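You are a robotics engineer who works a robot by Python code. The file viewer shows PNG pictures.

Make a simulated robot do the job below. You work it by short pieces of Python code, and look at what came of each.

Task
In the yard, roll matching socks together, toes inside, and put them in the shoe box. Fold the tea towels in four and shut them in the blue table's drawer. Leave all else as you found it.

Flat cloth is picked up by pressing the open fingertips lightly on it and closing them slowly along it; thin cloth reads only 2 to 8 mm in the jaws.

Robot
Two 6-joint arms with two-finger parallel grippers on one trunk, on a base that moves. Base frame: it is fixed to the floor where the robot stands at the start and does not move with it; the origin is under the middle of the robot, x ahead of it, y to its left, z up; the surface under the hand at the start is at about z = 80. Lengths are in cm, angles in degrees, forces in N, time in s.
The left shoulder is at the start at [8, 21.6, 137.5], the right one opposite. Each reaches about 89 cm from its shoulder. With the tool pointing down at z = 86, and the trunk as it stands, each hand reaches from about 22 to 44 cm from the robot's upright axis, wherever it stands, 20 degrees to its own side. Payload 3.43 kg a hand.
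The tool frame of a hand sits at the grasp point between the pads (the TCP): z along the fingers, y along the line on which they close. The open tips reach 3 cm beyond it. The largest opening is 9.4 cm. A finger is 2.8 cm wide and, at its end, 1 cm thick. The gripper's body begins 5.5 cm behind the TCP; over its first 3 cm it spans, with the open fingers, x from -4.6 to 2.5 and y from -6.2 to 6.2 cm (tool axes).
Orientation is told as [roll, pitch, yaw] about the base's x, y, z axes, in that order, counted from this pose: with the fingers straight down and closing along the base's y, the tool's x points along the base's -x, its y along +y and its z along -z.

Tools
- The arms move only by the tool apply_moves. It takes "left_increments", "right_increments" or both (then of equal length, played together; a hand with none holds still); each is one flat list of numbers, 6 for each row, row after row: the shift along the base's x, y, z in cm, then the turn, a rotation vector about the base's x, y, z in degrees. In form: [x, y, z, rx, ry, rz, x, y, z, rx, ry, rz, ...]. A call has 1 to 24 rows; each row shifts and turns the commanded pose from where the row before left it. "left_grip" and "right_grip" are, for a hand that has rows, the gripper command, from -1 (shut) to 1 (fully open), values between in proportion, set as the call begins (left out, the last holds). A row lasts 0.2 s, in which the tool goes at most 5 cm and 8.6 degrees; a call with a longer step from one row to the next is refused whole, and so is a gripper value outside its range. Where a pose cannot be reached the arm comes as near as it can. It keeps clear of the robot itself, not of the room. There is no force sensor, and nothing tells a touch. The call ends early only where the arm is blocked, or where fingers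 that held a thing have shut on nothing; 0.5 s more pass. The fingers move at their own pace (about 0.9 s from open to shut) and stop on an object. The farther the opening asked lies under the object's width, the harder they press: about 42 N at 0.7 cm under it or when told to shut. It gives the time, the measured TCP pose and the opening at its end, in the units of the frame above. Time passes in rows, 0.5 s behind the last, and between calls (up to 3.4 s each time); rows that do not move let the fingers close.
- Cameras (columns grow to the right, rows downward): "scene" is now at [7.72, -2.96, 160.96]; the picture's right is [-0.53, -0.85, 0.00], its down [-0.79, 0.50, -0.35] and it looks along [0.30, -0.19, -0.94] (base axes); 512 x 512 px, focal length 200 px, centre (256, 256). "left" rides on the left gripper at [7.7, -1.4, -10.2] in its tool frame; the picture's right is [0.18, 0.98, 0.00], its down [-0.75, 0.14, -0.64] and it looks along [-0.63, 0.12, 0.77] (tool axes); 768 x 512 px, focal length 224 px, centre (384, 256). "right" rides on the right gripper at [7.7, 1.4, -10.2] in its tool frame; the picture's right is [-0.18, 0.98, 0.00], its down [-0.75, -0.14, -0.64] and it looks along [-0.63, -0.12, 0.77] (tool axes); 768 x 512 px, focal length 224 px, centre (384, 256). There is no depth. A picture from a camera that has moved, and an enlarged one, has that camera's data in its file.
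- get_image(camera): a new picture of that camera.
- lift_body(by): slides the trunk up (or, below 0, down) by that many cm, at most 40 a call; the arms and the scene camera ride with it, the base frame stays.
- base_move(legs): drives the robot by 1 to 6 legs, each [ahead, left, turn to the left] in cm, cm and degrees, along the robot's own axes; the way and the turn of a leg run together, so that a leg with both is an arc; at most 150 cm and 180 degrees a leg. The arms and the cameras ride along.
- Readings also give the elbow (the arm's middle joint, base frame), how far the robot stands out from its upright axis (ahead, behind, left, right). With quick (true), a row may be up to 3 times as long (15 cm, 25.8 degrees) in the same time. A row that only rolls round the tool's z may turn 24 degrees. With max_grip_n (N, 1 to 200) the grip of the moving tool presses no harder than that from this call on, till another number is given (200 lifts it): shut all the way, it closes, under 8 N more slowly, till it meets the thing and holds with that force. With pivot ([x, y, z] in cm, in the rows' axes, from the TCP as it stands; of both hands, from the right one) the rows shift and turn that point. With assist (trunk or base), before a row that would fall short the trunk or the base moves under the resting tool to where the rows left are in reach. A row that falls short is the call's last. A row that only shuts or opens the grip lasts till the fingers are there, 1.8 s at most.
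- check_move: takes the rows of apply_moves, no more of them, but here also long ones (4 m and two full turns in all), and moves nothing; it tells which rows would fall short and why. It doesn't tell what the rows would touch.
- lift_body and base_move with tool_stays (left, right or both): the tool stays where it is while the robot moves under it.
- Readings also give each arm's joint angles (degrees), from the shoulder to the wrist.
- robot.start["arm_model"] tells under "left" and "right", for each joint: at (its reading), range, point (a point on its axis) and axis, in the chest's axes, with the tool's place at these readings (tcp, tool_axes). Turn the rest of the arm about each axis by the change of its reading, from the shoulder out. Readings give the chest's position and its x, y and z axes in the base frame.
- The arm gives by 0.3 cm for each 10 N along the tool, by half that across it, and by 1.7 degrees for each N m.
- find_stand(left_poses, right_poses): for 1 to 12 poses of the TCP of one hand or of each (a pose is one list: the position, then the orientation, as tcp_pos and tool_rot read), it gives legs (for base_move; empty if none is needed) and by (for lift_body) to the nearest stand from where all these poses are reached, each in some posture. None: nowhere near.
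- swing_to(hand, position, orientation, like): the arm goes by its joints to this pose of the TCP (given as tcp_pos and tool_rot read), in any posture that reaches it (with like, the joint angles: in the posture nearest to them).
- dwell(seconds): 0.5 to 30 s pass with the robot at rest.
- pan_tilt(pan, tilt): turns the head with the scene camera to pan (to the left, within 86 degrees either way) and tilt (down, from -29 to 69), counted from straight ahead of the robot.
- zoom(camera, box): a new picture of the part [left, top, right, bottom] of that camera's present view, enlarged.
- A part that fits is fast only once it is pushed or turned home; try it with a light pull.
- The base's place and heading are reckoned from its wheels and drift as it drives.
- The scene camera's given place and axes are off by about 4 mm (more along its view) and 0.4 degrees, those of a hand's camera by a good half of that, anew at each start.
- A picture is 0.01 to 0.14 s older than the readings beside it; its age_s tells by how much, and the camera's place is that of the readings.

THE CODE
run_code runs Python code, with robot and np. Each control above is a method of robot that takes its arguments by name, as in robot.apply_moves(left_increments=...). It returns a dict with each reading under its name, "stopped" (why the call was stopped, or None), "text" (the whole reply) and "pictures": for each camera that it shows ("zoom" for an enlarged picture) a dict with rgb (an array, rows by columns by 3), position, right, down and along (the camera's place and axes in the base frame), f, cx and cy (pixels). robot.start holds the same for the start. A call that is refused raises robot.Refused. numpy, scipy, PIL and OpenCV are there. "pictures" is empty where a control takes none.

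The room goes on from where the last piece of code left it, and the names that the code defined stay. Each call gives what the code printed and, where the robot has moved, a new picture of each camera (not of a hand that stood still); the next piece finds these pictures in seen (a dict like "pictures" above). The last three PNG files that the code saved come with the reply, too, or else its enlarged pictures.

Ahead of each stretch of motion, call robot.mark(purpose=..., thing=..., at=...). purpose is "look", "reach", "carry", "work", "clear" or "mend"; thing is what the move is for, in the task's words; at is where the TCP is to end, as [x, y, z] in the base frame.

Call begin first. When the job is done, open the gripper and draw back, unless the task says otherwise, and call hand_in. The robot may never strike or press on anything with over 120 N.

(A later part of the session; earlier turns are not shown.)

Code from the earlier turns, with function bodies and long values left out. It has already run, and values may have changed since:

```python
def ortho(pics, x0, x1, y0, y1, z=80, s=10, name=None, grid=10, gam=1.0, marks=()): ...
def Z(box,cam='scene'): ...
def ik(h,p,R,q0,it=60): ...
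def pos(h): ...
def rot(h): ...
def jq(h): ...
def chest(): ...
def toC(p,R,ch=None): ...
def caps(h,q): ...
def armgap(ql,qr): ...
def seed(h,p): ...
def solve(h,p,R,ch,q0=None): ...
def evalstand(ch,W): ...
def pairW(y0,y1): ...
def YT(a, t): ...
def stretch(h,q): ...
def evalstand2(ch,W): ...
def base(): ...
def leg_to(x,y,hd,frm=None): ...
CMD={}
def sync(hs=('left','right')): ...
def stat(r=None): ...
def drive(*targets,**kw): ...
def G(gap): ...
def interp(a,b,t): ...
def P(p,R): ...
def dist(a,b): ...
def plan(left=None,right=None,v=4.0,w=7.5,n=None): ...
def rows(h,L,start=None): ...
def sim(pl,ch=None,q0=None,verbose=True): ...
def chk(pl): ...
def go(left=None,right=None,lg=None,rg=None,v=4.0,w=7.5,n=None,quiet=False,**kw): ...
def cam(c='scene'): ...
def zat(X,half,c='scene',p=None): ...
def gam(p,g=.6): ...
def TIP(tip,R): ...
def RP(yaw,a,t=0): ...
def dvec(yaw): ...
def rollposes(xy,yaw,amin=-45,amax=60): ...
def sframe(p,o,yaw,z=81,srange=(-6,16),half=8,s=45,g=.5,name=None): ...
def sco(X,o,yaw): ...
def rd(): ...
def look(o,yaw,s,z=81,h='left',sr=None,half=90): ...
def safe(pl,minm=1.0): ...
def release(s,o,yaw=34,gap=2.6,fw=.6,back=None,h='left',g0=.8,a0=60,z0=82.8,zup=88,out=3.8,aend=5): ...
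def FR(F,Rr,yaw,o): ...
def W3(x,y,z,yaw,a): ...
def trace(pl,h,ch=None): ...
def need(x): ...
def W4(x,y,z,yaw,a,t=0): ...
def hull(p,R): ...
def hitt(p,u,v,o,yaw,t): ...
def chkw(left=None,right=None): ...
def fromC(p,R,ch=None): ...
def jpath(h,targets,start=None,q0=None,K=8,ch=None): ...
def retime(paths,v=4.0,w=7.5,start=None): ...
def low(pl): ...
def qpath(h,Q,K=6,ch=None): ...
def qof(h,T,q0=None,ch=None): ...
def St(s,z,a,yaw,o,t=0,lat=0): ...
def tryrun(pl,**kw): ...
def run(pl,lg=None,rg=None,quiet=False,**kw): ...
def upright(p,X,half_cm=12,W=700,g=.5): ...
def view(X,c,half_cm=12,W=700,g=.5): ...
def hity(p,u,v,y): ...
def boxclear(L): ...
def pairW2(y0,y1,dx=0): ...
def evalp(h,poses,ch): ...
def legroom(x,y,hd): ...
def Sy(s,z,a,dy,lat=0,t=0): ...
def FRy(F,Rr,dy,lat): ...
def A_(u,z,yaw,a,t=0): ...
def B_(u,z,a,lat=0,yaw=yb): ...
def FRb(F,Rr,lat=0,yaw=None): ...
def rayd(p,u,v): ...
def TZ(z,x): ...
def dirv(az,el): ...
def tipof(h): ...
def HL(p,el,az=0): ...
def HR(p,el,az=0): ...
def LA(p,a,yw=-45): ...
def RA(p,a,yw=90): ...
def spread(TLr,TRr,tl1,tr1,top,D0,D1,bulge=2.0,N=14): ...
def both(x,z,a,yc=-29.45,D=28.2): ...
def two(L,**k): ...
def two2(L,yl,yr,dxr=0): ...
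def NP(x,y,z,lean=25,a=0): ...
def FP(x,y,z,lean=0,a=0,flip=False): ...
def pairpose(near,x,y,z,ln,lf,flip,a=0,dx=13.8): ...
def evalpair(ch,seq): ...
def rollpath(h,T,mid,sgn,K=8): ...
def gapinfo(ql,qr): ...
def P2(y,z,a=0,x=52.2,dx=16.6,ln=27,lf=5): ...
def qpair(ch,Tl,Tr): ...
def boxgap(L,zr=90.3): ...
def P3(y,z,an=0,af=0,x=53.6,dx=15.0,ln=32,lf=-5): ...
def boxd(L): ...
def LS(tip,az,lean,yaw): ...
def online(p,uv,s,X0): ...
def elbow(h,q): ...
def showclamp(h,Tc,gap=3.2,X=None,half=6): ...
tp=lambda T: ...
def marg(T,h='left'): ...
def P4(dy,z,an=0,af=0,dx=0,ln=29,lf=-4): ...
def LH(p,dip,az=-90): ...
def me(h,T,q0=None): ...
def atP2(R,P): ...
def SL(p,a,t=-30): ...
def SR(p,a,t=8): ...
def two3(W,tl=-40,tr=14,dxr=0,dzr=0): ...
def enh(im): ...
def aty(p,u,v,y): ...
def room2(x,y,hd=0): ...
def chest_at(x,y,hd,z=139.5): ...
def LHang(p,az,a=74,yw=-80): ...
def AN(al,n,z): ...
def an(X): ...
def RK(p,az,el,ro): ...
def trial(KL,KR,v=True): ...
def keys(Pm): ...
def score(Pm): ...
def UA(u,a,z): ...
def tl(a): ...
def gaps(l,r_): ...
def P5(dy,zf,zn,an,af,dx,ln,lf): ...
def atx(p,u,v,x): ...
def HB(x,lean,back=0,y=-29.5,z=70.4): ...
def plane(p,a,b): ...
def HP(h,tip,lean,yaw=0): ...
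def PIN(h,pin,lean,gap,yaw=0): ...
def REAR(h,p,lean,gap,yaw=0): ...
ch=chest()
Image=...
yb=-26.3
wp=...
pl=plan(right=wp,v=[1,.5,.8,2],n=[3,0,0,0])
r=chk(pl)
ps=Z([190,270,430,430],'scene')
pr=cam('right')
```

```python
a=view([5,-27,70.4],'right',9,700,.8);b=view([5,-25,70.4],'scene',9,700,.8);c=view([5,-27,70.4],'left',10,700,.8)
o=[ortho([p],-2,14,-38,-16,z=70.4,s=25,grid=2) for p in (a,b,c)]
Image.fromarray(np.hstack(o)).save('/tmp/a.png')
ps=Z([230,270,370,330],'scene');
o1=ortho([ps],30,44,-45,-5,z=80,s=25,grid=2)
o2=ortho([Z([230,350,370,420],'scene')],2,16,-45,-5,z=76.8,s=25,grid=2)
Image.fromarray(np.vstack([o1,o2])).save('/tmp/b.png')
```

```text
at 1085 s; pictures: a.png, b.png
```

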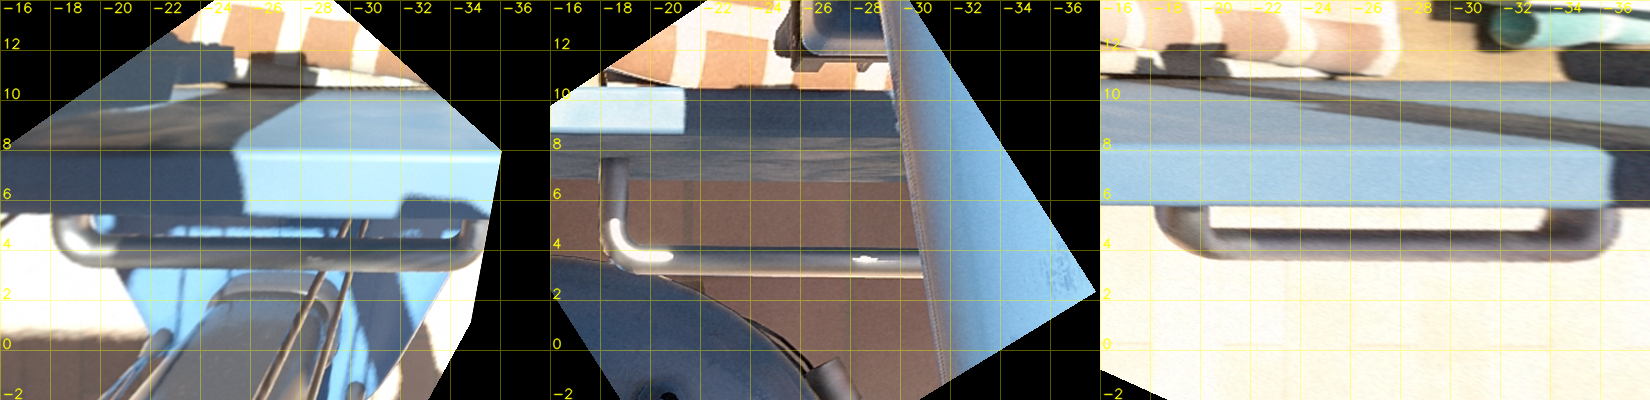

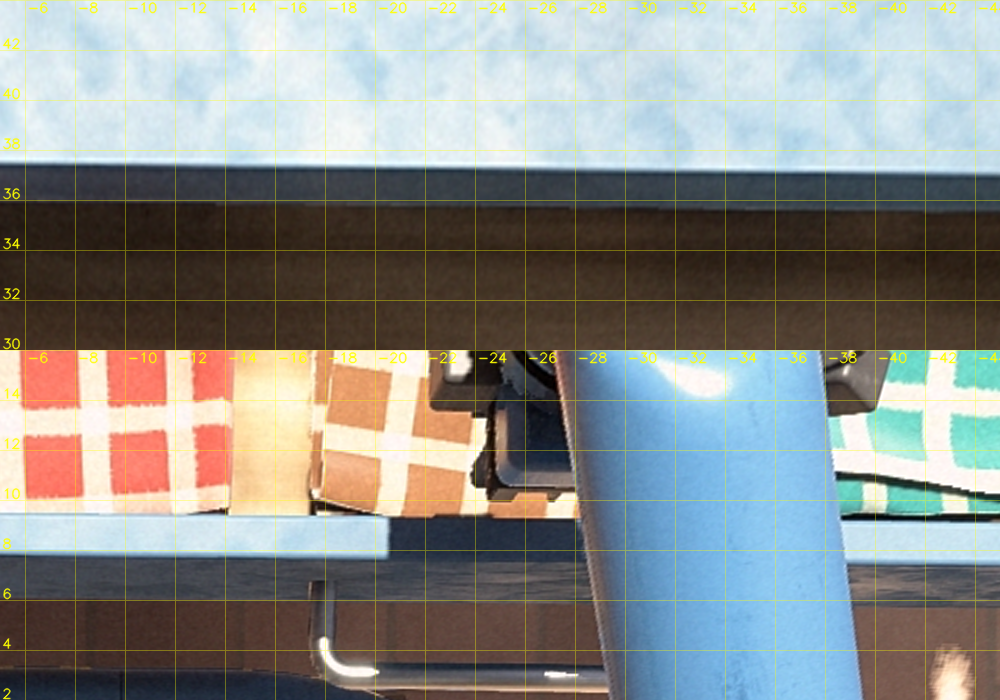

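```python
yh=-28.5
def tiph(x,z,lean,y): return HP('right',[x,y,z],lean)
wpA=[tiph(13.3,78,4,-26.6),tiph(10.5,79.2,9,-27.2),tiph(5.0,78.8,11,-28.2),HB(3.95,11,5,yh),HB(3.95,11,0,yh)]
plA=plan(right=wpA,v=[2.5,2.5,3,2.5,1.7])
w_,g_,Q=sim(plA);r=chk(plA)
for p_,R_ in plA['right']:
    q,e=ik('right',*toC(p_,R_,ch),jq('right'),80);print(np.round(p_+3*R_[:,2],1),q.round(),round(e,2))
for x,l in [(10,17),(16,24),(22,31),(28,37),(33.7,38)]:
    T=HB(x,l,0,yh);H=hull(*T)
    m=(H[:,2]<81);print(x,l,me('right',T),'hull max x below z81',H[m,0].max().round(1),'front face at',x+4.0)
```

```text
sim rows 12 {'right': 'err 0.0 margin 1 step 7 q [-25 -45 128  -5 -73 -64]'} armgap 20.9
check: every row is in reach
[ 13.3 -26.4  76.2] [ -15.  -21.  131.    0. -110.  -75.] 0.0
[ 13.3 -26.6  78. ] [ -15.  -23.  135.   -1. -108.  -75.] 0.0
[ 11.9 -26.9  78.6] [ -17.  -27.  139.   -2. -105.  -74.] 0.01
[ 10.5 -27.2  79.2] [ -18.  -32.  142.   -3. -102.  -73.] 0.0
[  7.8 -27.7  79. ] [-20. -38. 144.  -3. -97. -70.] 0.0
[  5.  -28.2  78.8] [-24. -45. 146.  -4. -91. -66.] 0.0
[  4.4 -28.3  77. ] [-25. -46. 143.  -5. -87. -65.] 0.0
[  3.9 -28.4  75.3] [-27. -47. 140.  -5. -83. -64.] 0.0
[  3.3 -28.5  73.5] [-28. -48. 137.  -5. -80. -62.] 0.0
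[  3.7 -28.5  71.9] [-27. -47. 134.  -5. -77. -63.] 0.0
[  4.  -28.5  70.3] [-26. -46. 131.  -5. -75. -64.] 0.0
[  4.3 -28.5  68.6] [-25. -45. 128.  -5. -73. -65.] 0.01
10 17 (0.0, array([-17., -39., 125.,  -5., -70., -72.])) hull max x below z81 14.0 front face at 14.0
16 24 (0.0, array([-13., -33., 120.,  -6., -64., -76.])) hull max x below z81 18.9 front face at 20.0
22 31 (0.0, array([-11., -27., 115.,  -6., -58., -78.])) hull max x below z81 23.9 front face at 26.0
28 37 (0.0, array([ -9., -20., 108.,  -6., -52., -79.])) hull max x below z81 28.9 front face at 32.0
33.7 38 (0.0, array([ -7., -12., 101.,  -5., -52., -81.])) hull max x below z81 34.5 front face at 37.7
at 1085 s; pictures: scene
```

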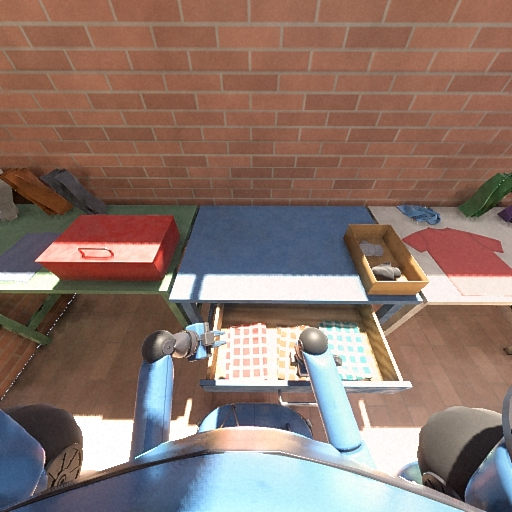

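```python
wpA=[tiph(13.3,77.8,4,-26.6),tiph(10.5,78.8,9,-27.2),tiph(5.0,78.4,11,-28.2),HB(3.95,11,5,yh),HB(3.95,11,0,yh)]
plA=plan(right=wpA,v=[2.5,2.5,3,2.5,1.7])
r=chk(plA)
if 'every row' in r['text']:
    robot.mark(purpose='reach',thing="blue table's drawer handle",at=[float(x) for x in wpA[-1][0]])
    run(plA,rg=3.2)
    a=view([4,-28.5,70.4],'left',8,700,.8);b=view([4,-28.5,70.4],'right',6,700,.8)
    Image.fromarray(a['rgb']).save('/tmp/a.png');Image.fromarray(b['rgb']).save('/tmp/b.png')
```

```text
check: every row is in reach
t=1087.9 base [-15.35, -10.04, -0.2] chestz 127.7
 l [19.42, 1.6, 87.43] [21.7, -34.1, -90.0] gap 1.83 q [3, -24, 139, 33, -91, -78]
 r [3.72, -28.51, 71.45] [-10.9, 0.0, 89.8] gap 3.23 q [-25, -45, 127, -5, -73, -64]
at 1088 s; pictures: scene, right, a.png, b.png
```

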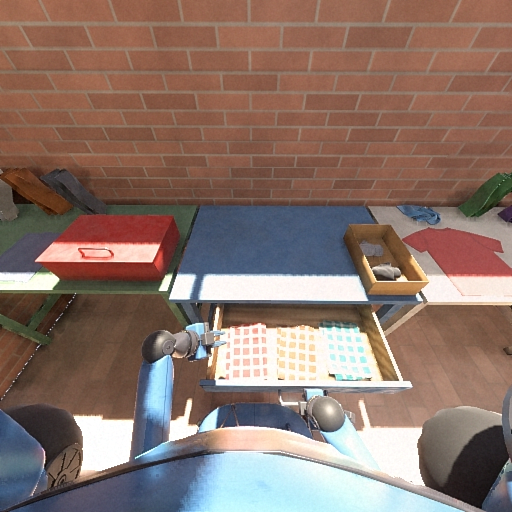

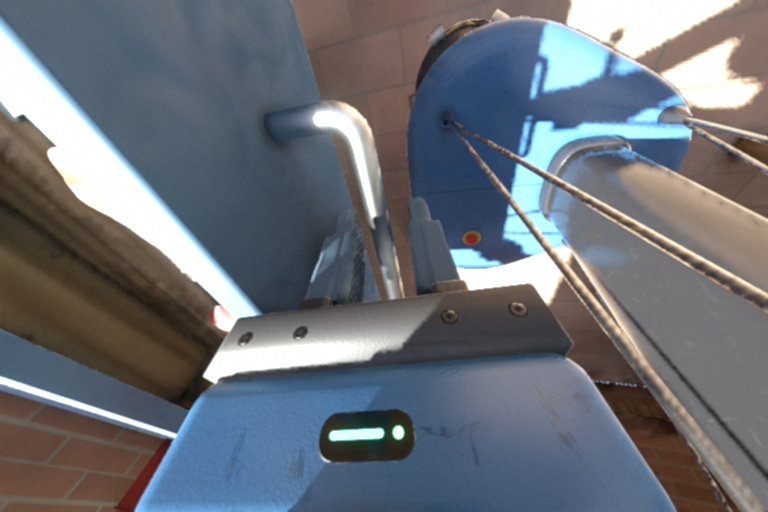

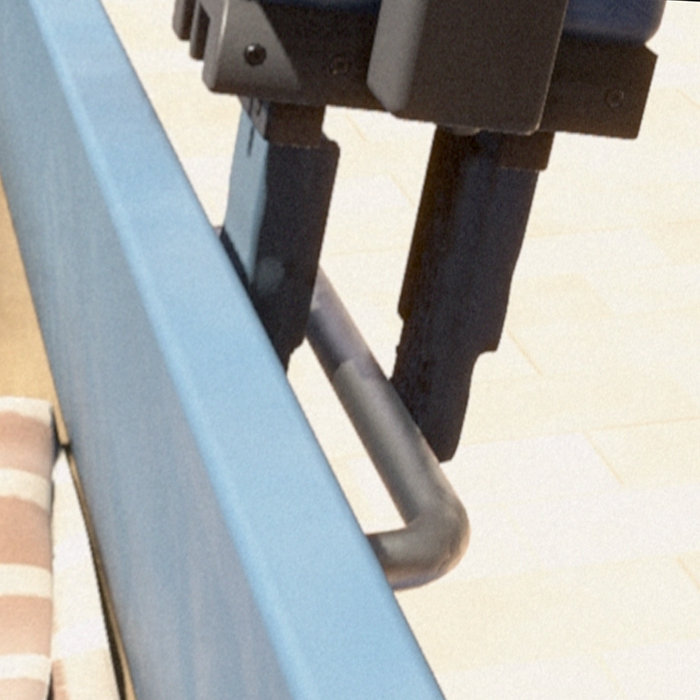

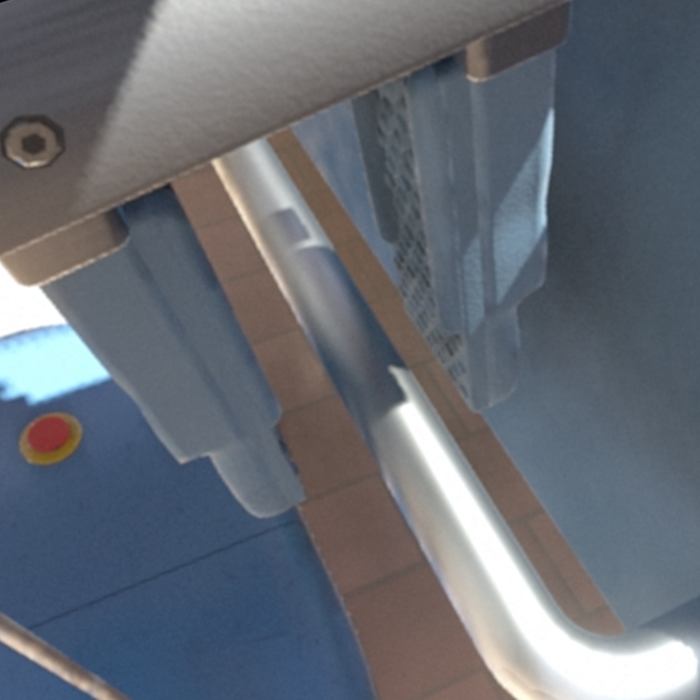

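```python
o=ortho([Z([210,300,300,390],'scene'),Z([255,300,345,390],'scene'),Z([300,300,390,390],'scene')],5,42,-62,7,z=66.5,s=18,name='/tmp/a.png',grid=5,gam=1.1)
a=view([24,-20,67],'left',20,900,.7);Image.fromarray(a['rgb']).save('/tmp/b.png')
Image.fromarray(Z([340,215,430,305],'scene')['rgb']).resize((900,900),Image.BICUBIC).save('/tmp/c.png')
```

```text
at 1088 s; pictures: a.png, b.png, c.png
```

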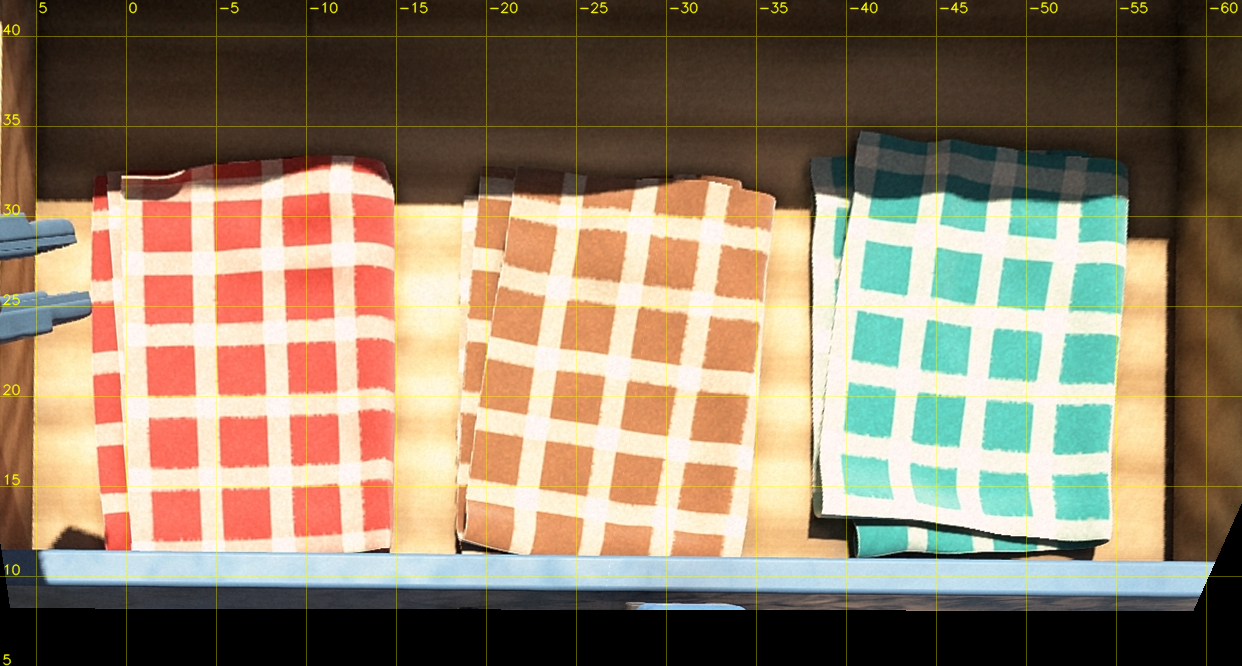

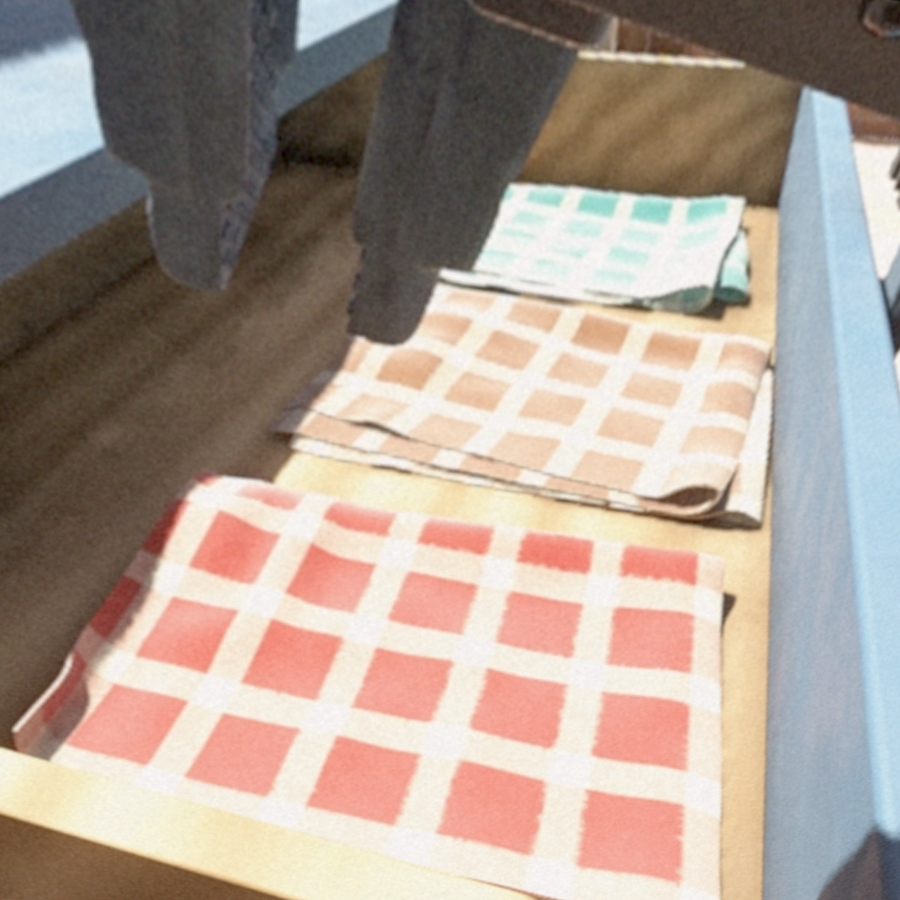

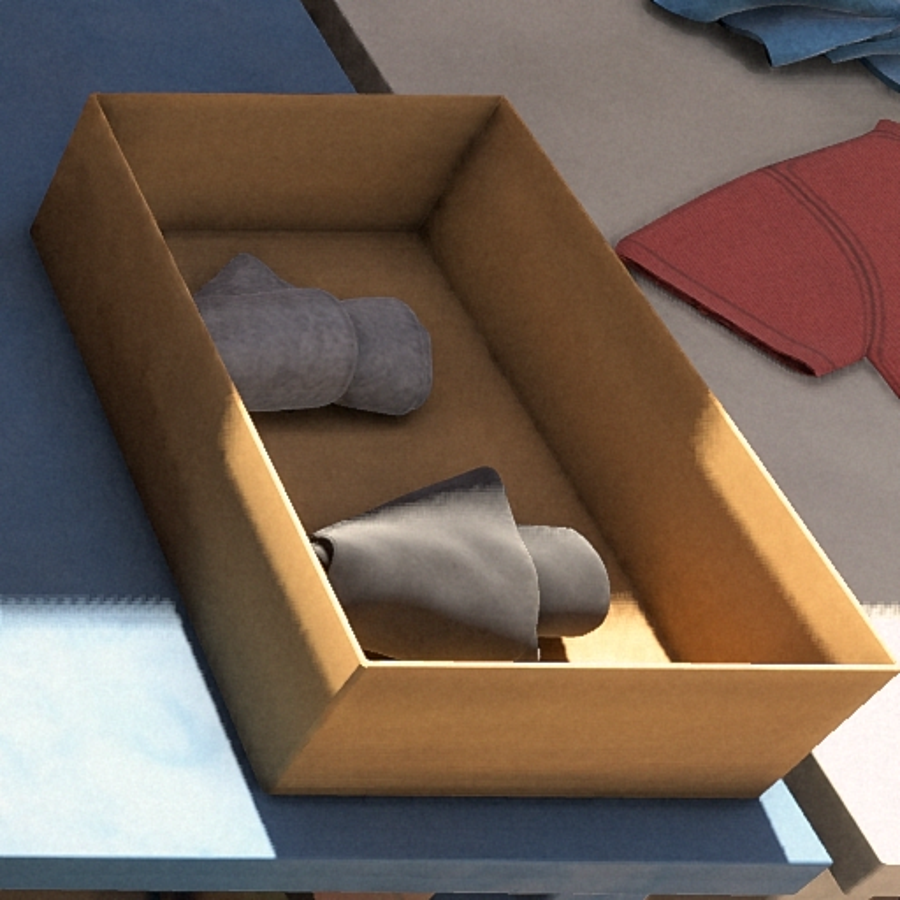

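```python
A=Z([0,150,130,280],'scene');B=Z([382,160,512,290],'scene');C=Z([390,190,450,250],'scene')
Image.fromarray(gam(A,.7)).resize((900,900),Image.BICUBIC).save('/tmp/a.png');Image.fromarray(gam(B,.7)).resize((900,900),Image.BICUBIC).save('/tmp/b.png');Image.fromarray(gam(C,.7)).resize((800,800),Image.BICUBIC).save('/tmp/c.png')
import glob,os
fs=sorted(glob.glob('/tmp/*.png')+glob.glob('*.png'),key=os.path.getmtime);print(len(fs),fs[:60])
```

```text
31 ['a1.png', 'b1.png', 'b2.png', 'b3.png', 'a2.png', 'b4.png', 'a3.png', 'c1.png', 'c2.png', 't.png', 'l1.png', 'u.png', 'u2.png', 'bk.png', 'h.png', 'o1.png', 'dark.png', 'o.png', 'o2.png', 's.png', 'r.png', 'l.png', 'a.png', 'b.png', 'c.png', '/tmp/scene_now.png', '/tmp/left_now.png', '/tmp/right_now.png', '/tmp/a.png', '/tmp/b.png', '/tmp/c.png']
at 1088 s; pictures: a.png, b.png, c.png
```

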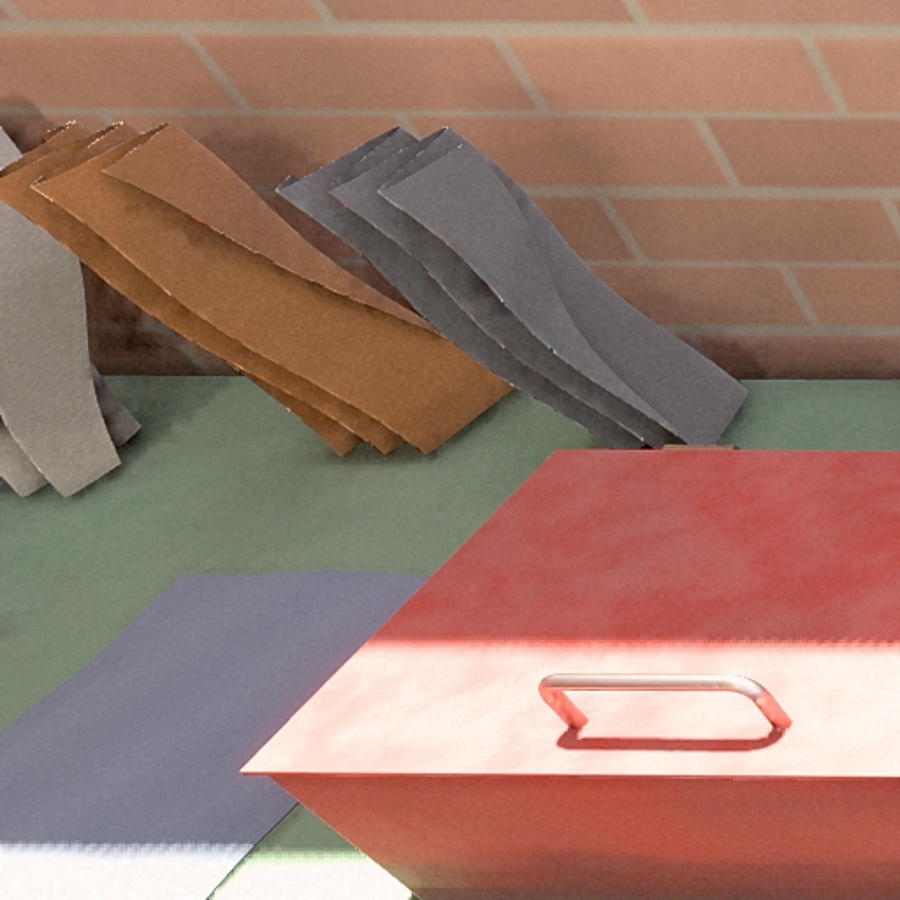

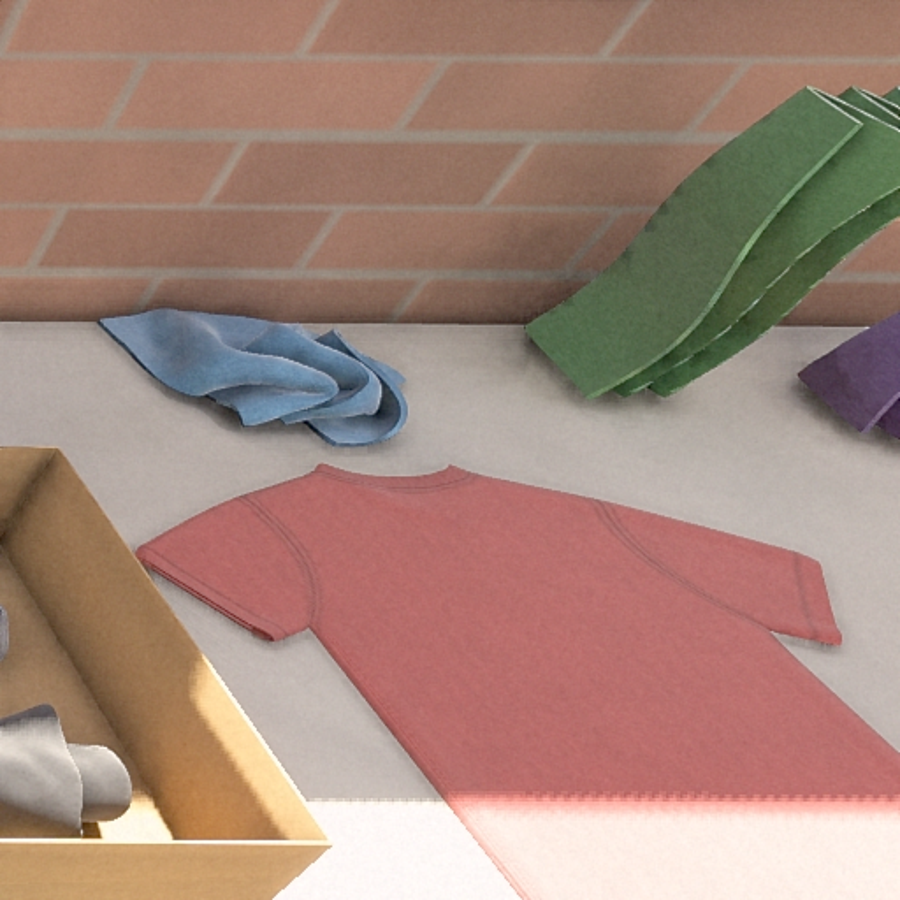

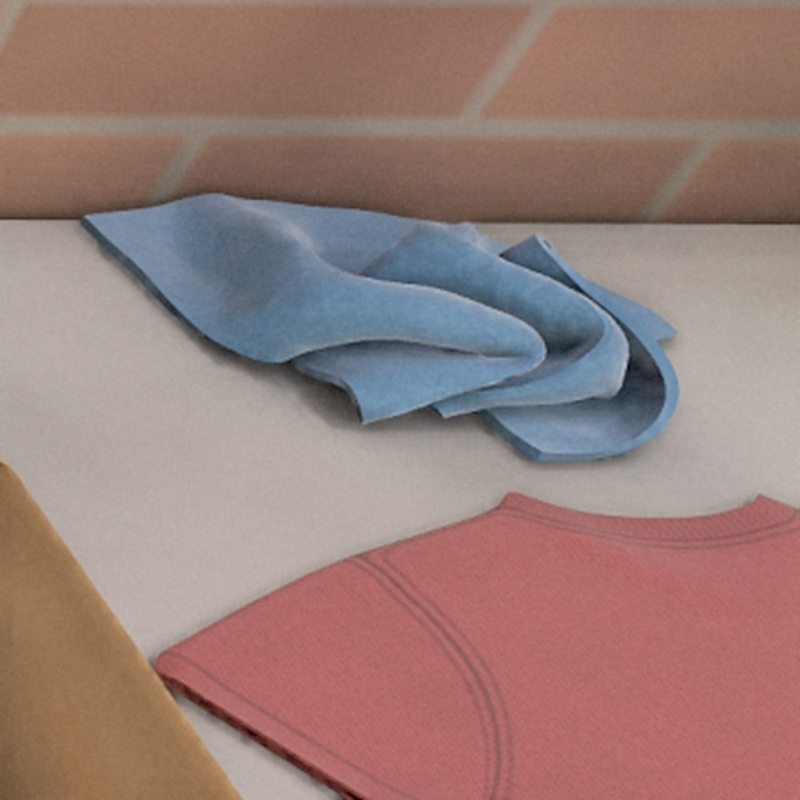

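```python
wpP=[HB(3.95,11,0,yh),HB(5.5,12.5,0,yh),HB(10,17,0,yh),HB(16,24,0,yh),HB(22,31,0,yh),HB(28,37,0,yh),HB(31.5,38,0,yh),HB(33.3,38,0,yh)]
plP=plan(right=wpP[1:],v=[.8,1.5,2,2,2,1.2,.6])
r=chk(plP)
if 'every row' in r['text']:
    robot.mark(purpose='work',thing="blue table's drawer",at=[float(x) for x in wpP[-1][0]])
    go(right=[wpP[0]],rg=0,n=[3],max_grip_n=14)
    run(plP)
    print('lag',np.round(pos('right')-CMD['right'][0],2))
    a=view([37,-20,75],'left',10,800,.7);b=view([37,-30,72],'right',8,800,.7)
    Image.fromarray(a['rgb']).save('/tmp/a.png');Image.fromarray(b['rgb']).save('/tmp/b.png')
```

```text
check: every row is in reach
t=1090.2 base [-15.35, -10.04, -0.2] chestz 127.7
 l [19.44, 1.59, 87.42] [21.7, -34.1, -89.9] gap 1.83 q [3, -24, 139, 33, -91, -78]
 r [3.79, -28.5, 71.53] [-11.0, 0.0, 90.0] gap 1.19 q [-25, -45, 128, -5, -73, -64]
t=1094.6 base [-15.35, -10.05, -0.2] chestz 127.7
 l [19.43, 1.53, 87.43] [21.7, -34.1, -89.9] gap 1.83 q [3, -24, 139, 33, -91, -78]
 r [32.61, -28.66, 71.22] [-37.7, 0.2, 90.0] gap 1.19 q [-7, -12, 102, -6, -52, -81]
lag [ 0.05 -0.16 -0.13]
at 1095 s; pictures: scene, right, a.png, b.png
```

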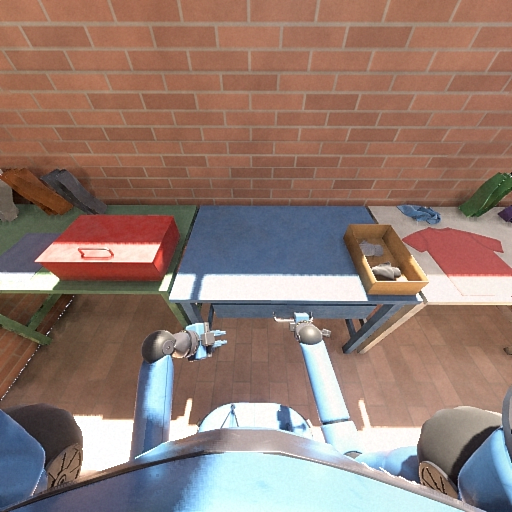

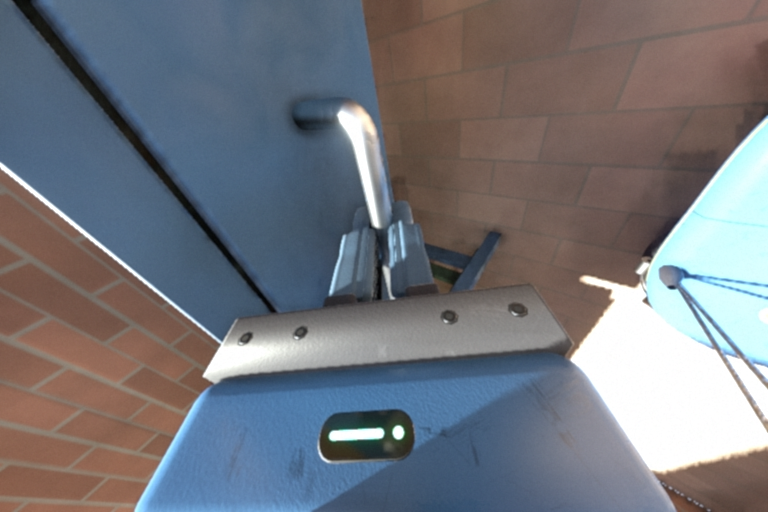

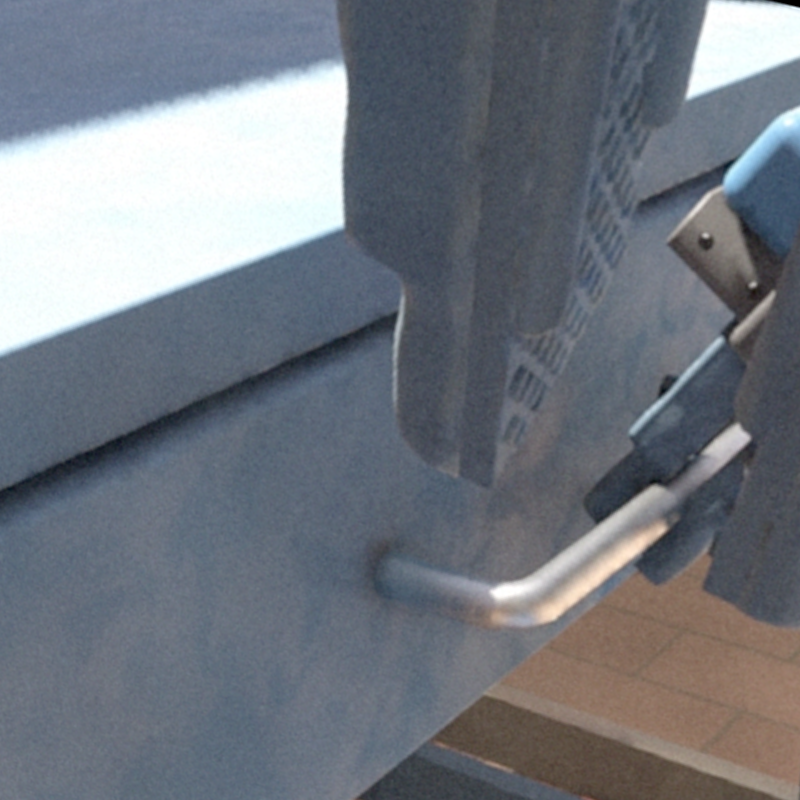

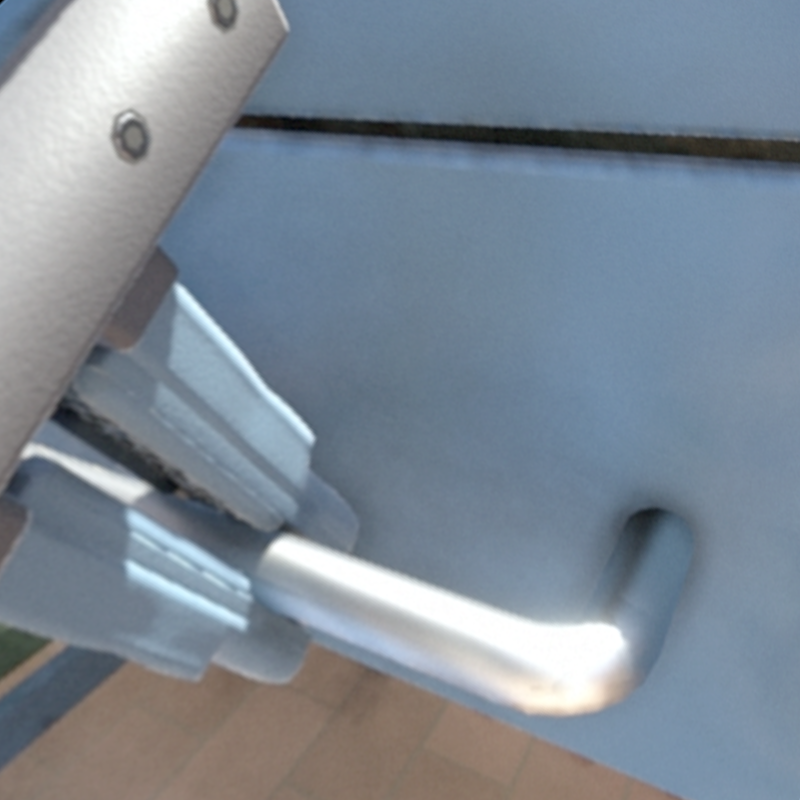

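```python
T=HB(34.05,38,0,yh)
robot.mark(purpose='work',thing="blue table's drawer",at=[float(x) for x in T[0]])
go(right=[T],v=.25)
print('lag',np.round(pos('right')-CMD['right'][0],2),dist(CMD['right'],(pos('right'),rot('right'))))
a=view([37,-20,75],'left',10,800,.7);b=view([37,-30,72],'right',8,800,.7)
Image.fromarray(a['rgb']).save('/tmp/a.png');Image.fromarray(b['rgb']).save('/tmp/b.png')
```

```text
t=1095.5 base [-15.35, -10.04, -0.2] chestz 127.7
 l [19.42, 1.55, 87.43] [21.7, -34.1, -90.0] gap 1.83 q [3, -24, 139, 33, -91, -78]
 r [33.27, -28.66, 71.22] [-37.7, 0.2, 90.0] gap 1.19 q [-7, -11, 101, -6, -52, -81]
lag [-0.04 -0.16 -0.13] (np.float64(0.20754892216617632), np.float64(0.3605550008177935))
at 1096 s; pictures: scene, right, a.png, b.png
```

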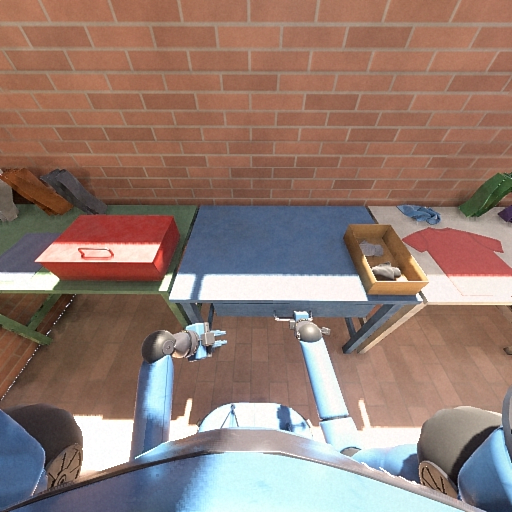

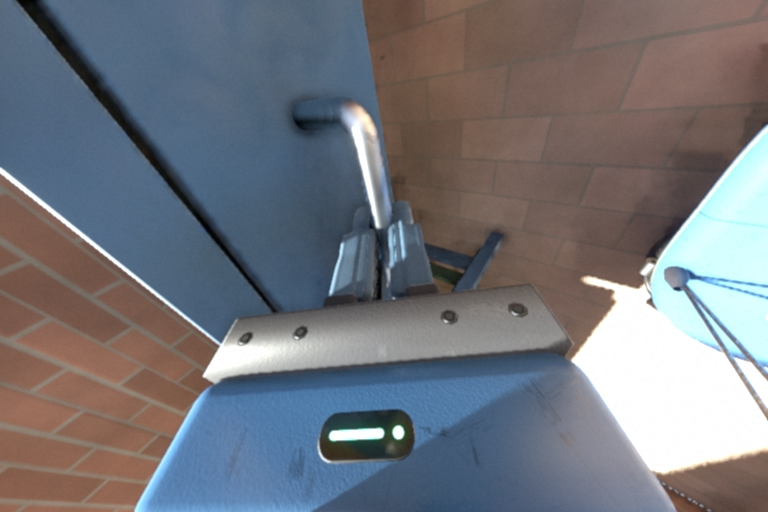

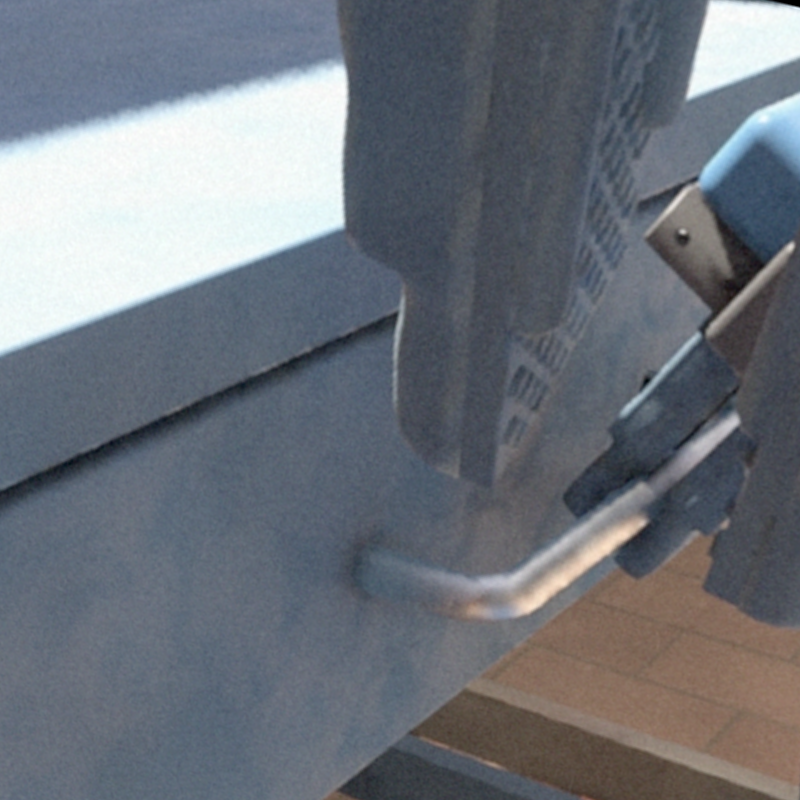

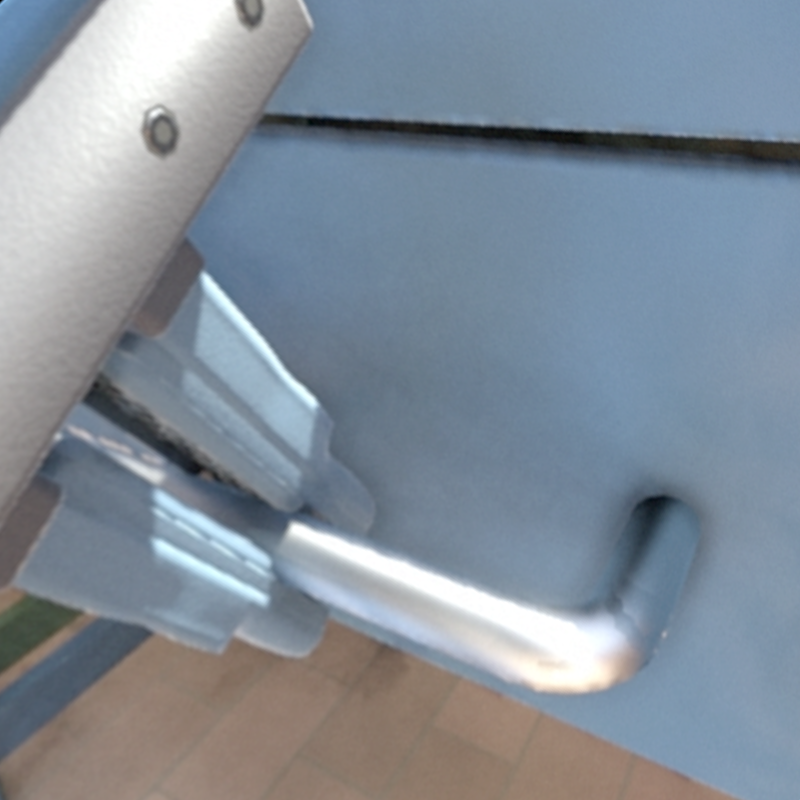

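```python
a0=a
T=HB(34.45,38,0,yh)
robot.mark(purpose='work',thing="blue table's drawer",at=[float(x) for x in T[0]])
go(right=[T],v=.21)
print('lag',np.round(pos('right')-CMD['right'][0],2),dist(CMD['right'],(pos('right'),rot('right'))))
a=view([37,-20,75],'left',10,800,.7)
Image.fromarray(np.hstack([a0['rgb'][450:700,300:650],a['rgb'][450:700,300:650]])).resize((1400,500),Image.BICUBIC).save('/tmp/a.png')
```

```text
t=1096.2 base [-15.35, -10.04, -0.2] chestz 127.7
 l [19.41, 1.55, 87.44] [21.7, -34.1, -90.0] gap 1.83 q [3, -24, 139, 33, -91, -78]
 r [33.63, -28.66, 71.22] [-37.7, 0.2, 90.0] gap 1.19 q [-7, -10, 100, -5, -52, -82]
lag [-0.08 -0.16 -0.13] (np.float64(0.2190275175887237), np.float64(0.3605550008177935))
at 1096 s; pictures: scene, right, a.png
```

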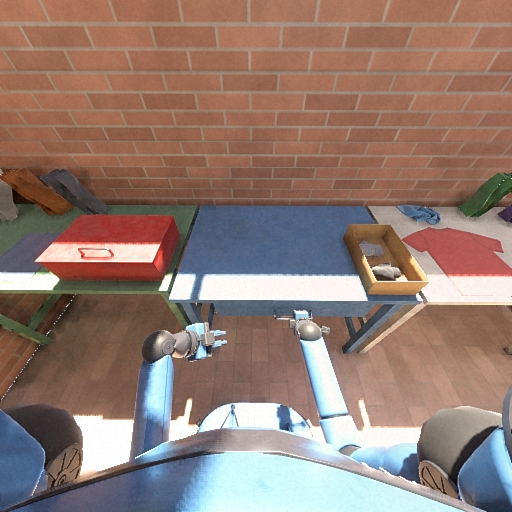

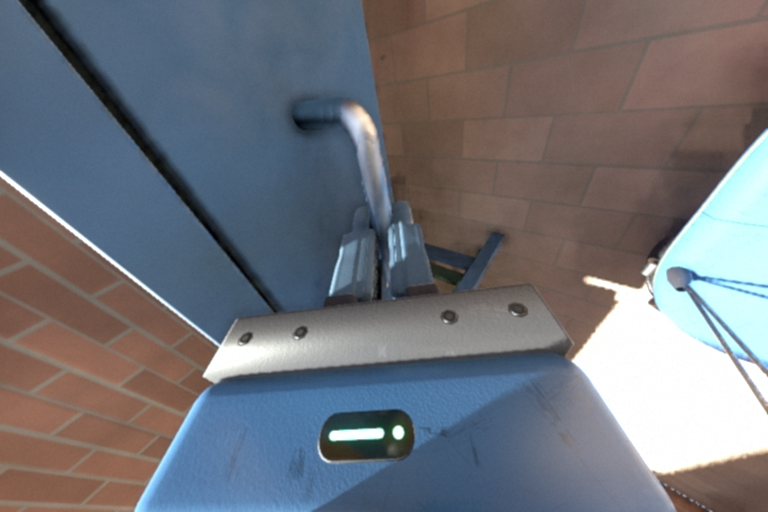

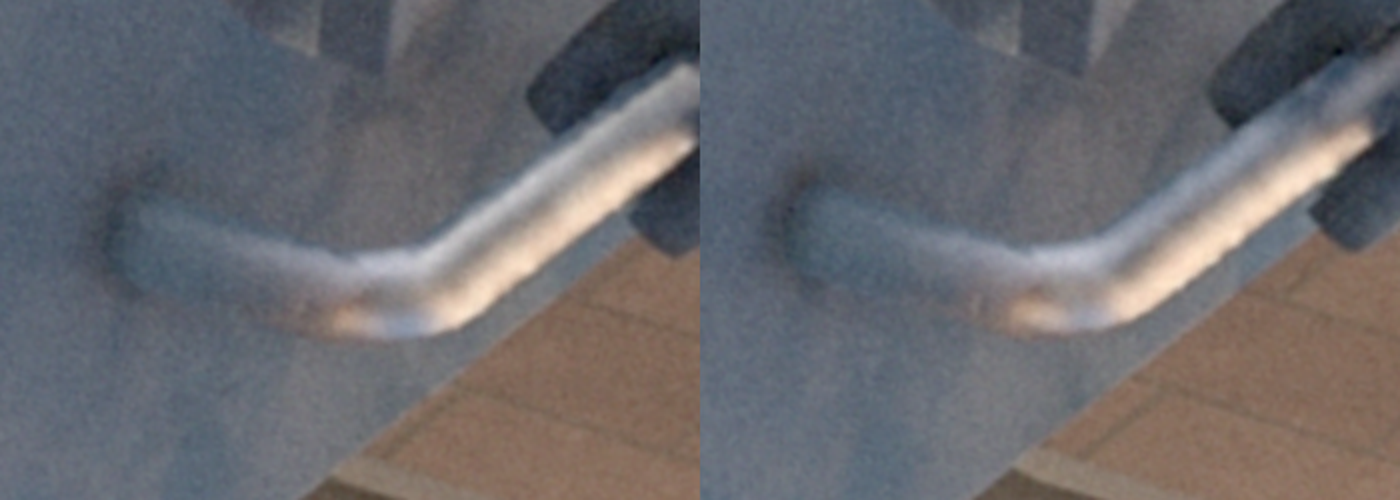

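```python
a0=a
T=HB(34.95,38,0,yh)
robot.mark(purpose='work',thing="blue table's drawer",at=[float(x) for x in T[0]])
go(right=[T],v=.26)
print('lag',np.round(pos('right')-CMD['right'][0],2),dist(CMD['right'],(pos('right'),rot('right'))))
a=view([37,-20,75],'left',10,800,.7)
Image.fromarray(np.hstack([a0['rgb'][450:700,300:650],a['rgb'][450:700,300:650]])).resize((1400,500),Image.BICUBIC).save('/tmp/a.png')
Image.fromarray(a['rgb']).save('/tmp/b.png')
```

```text
t=1096.9 base [-15.38, -10.04, -0.3] chestz 127.7
 l [19.28, 1.52, 87.51] [21.8, -34.1, -90.0] gap 1.83 q [3, -24, 139, 33, -91, -78]
 r [33.63, -28.66, 71.23] [-37.5, 0.2, 90.0] gap 1.19 q [-7, -10, 100, -5, -53, -82]
lag [-0.58 -0.16 -0.12] (np.float64(0.6138135099390726), np.float64(0.5385162450212453))
at 1097 s; pictures: scene, a.png, b.png
```

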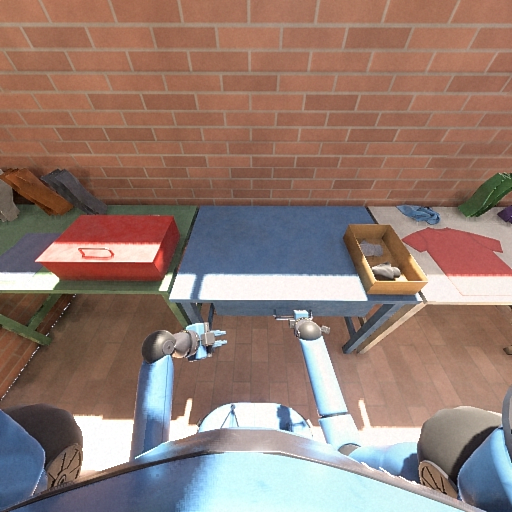

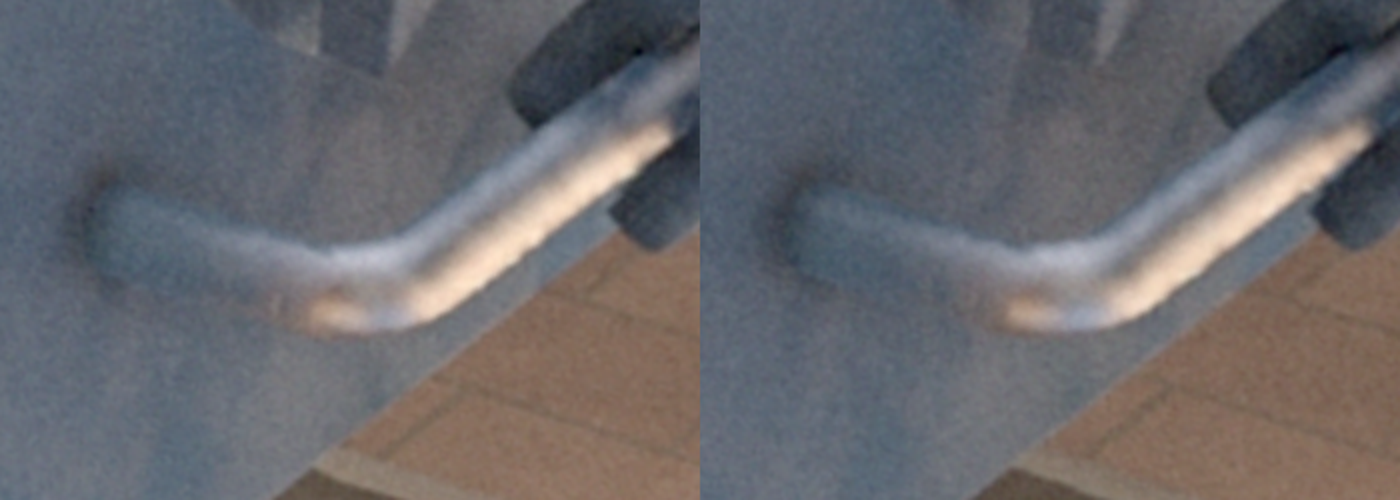

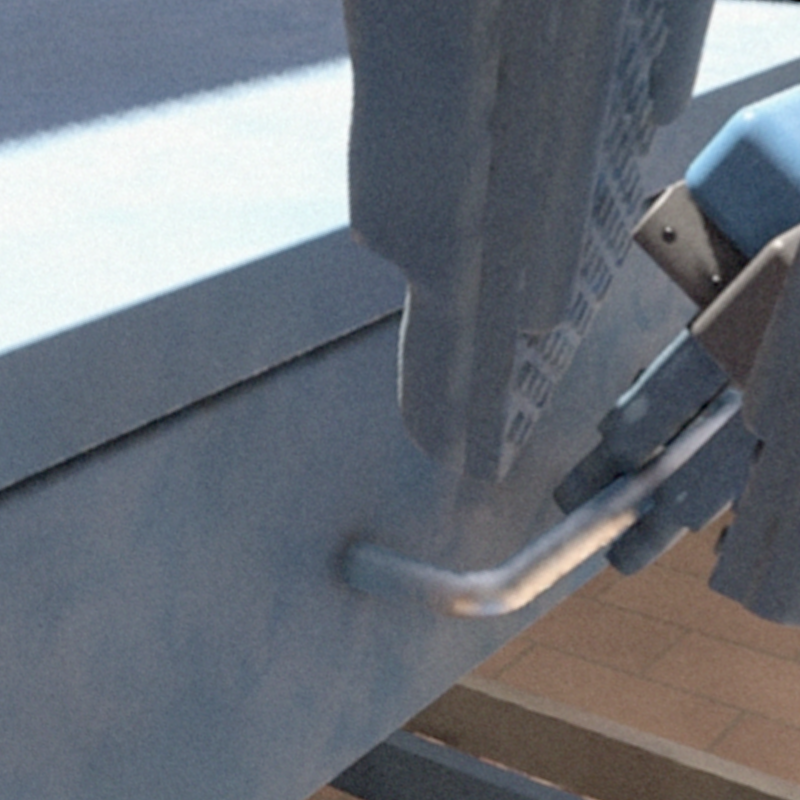

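```python
wp=[HB(34.4,38,0,yh),HB(34.4,38,0,yh),HB(34.4,38,5,yh)]
plR=plan(right=wp,v=[1,1,1.7],n=[1,3,0])
endR=HP('right',[24,-29,87],28)
Lp,LR=CMD['left'];endL=(Lp+np.array([-1.0,3.0,2.0]),LR)
save_=dict(CMD);CMD['right']=wp[-1]
pl2=plan(left=[endL],right=[endR],v=3);CMD.update(save_)
r1=chk({'right':plR['right']+pl2['right']});print(me('right',endR),me('left',endL))
if 'every row' in r1['text']:
    robot.mark(purpose='clear',thing="blue table's drawer handle",at=[float(x) for x in endR[0]])
    run(plR,rg=3.0,max_grip_n=200)
    run(pl2,lg=8.5,rg=8.5)
    Image.fromarray(Z([160,190,440,400],'scene')['rgb']).resize((1000,1000),Image.BICUBIC).save('/tmp/a.png')
    b=view([36,-27,73],'left',14,800,.7);Image.fromarray(b['rgb']).save('/tmp/b.png')
    Image.fromarray(Z([340,215,430,305],'scene')['rgb']).resize((900,900),Image.BICUBIC).save('/tmp/c.png')
```

```text
check: every row is in reach
(0.0, array([ -8., -17., 143.,  -4., -98., -84.])) (0.0, array([ 12., -23., 145.,  36., -98., -81.]))
t=1098.6 base [-15.36, -10.04, -0.2] chestz 127.7
 l [19.41, 1.56, 87.46] [21.7, -34.1, -90.0] gap 1.83 q [3, -24, 139, 33, -91, -78]
 r [30.49, -28.5, 75.18] [-37.9, -0.3, 90.0] gap 2.99 q [-8, -16, 112, -5, -58, -81]
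t=1100.3 base [-15.35, -10.04, -0.2] chestz 127.7
 l [18.39, 4.56, 89.46] [22.0, -34.2, -90.2] gap 8.54 q [13, -24, 143, 37, -99, -83]
 r [22.53, -28.97, 89.51] [-28.0, 0.1, 90.0] gap 8.47 q [-8, -17, 143, -4, -98, -83]
at 1100 s; pictures: scene, right, left, a.png, b.png, c.png
```

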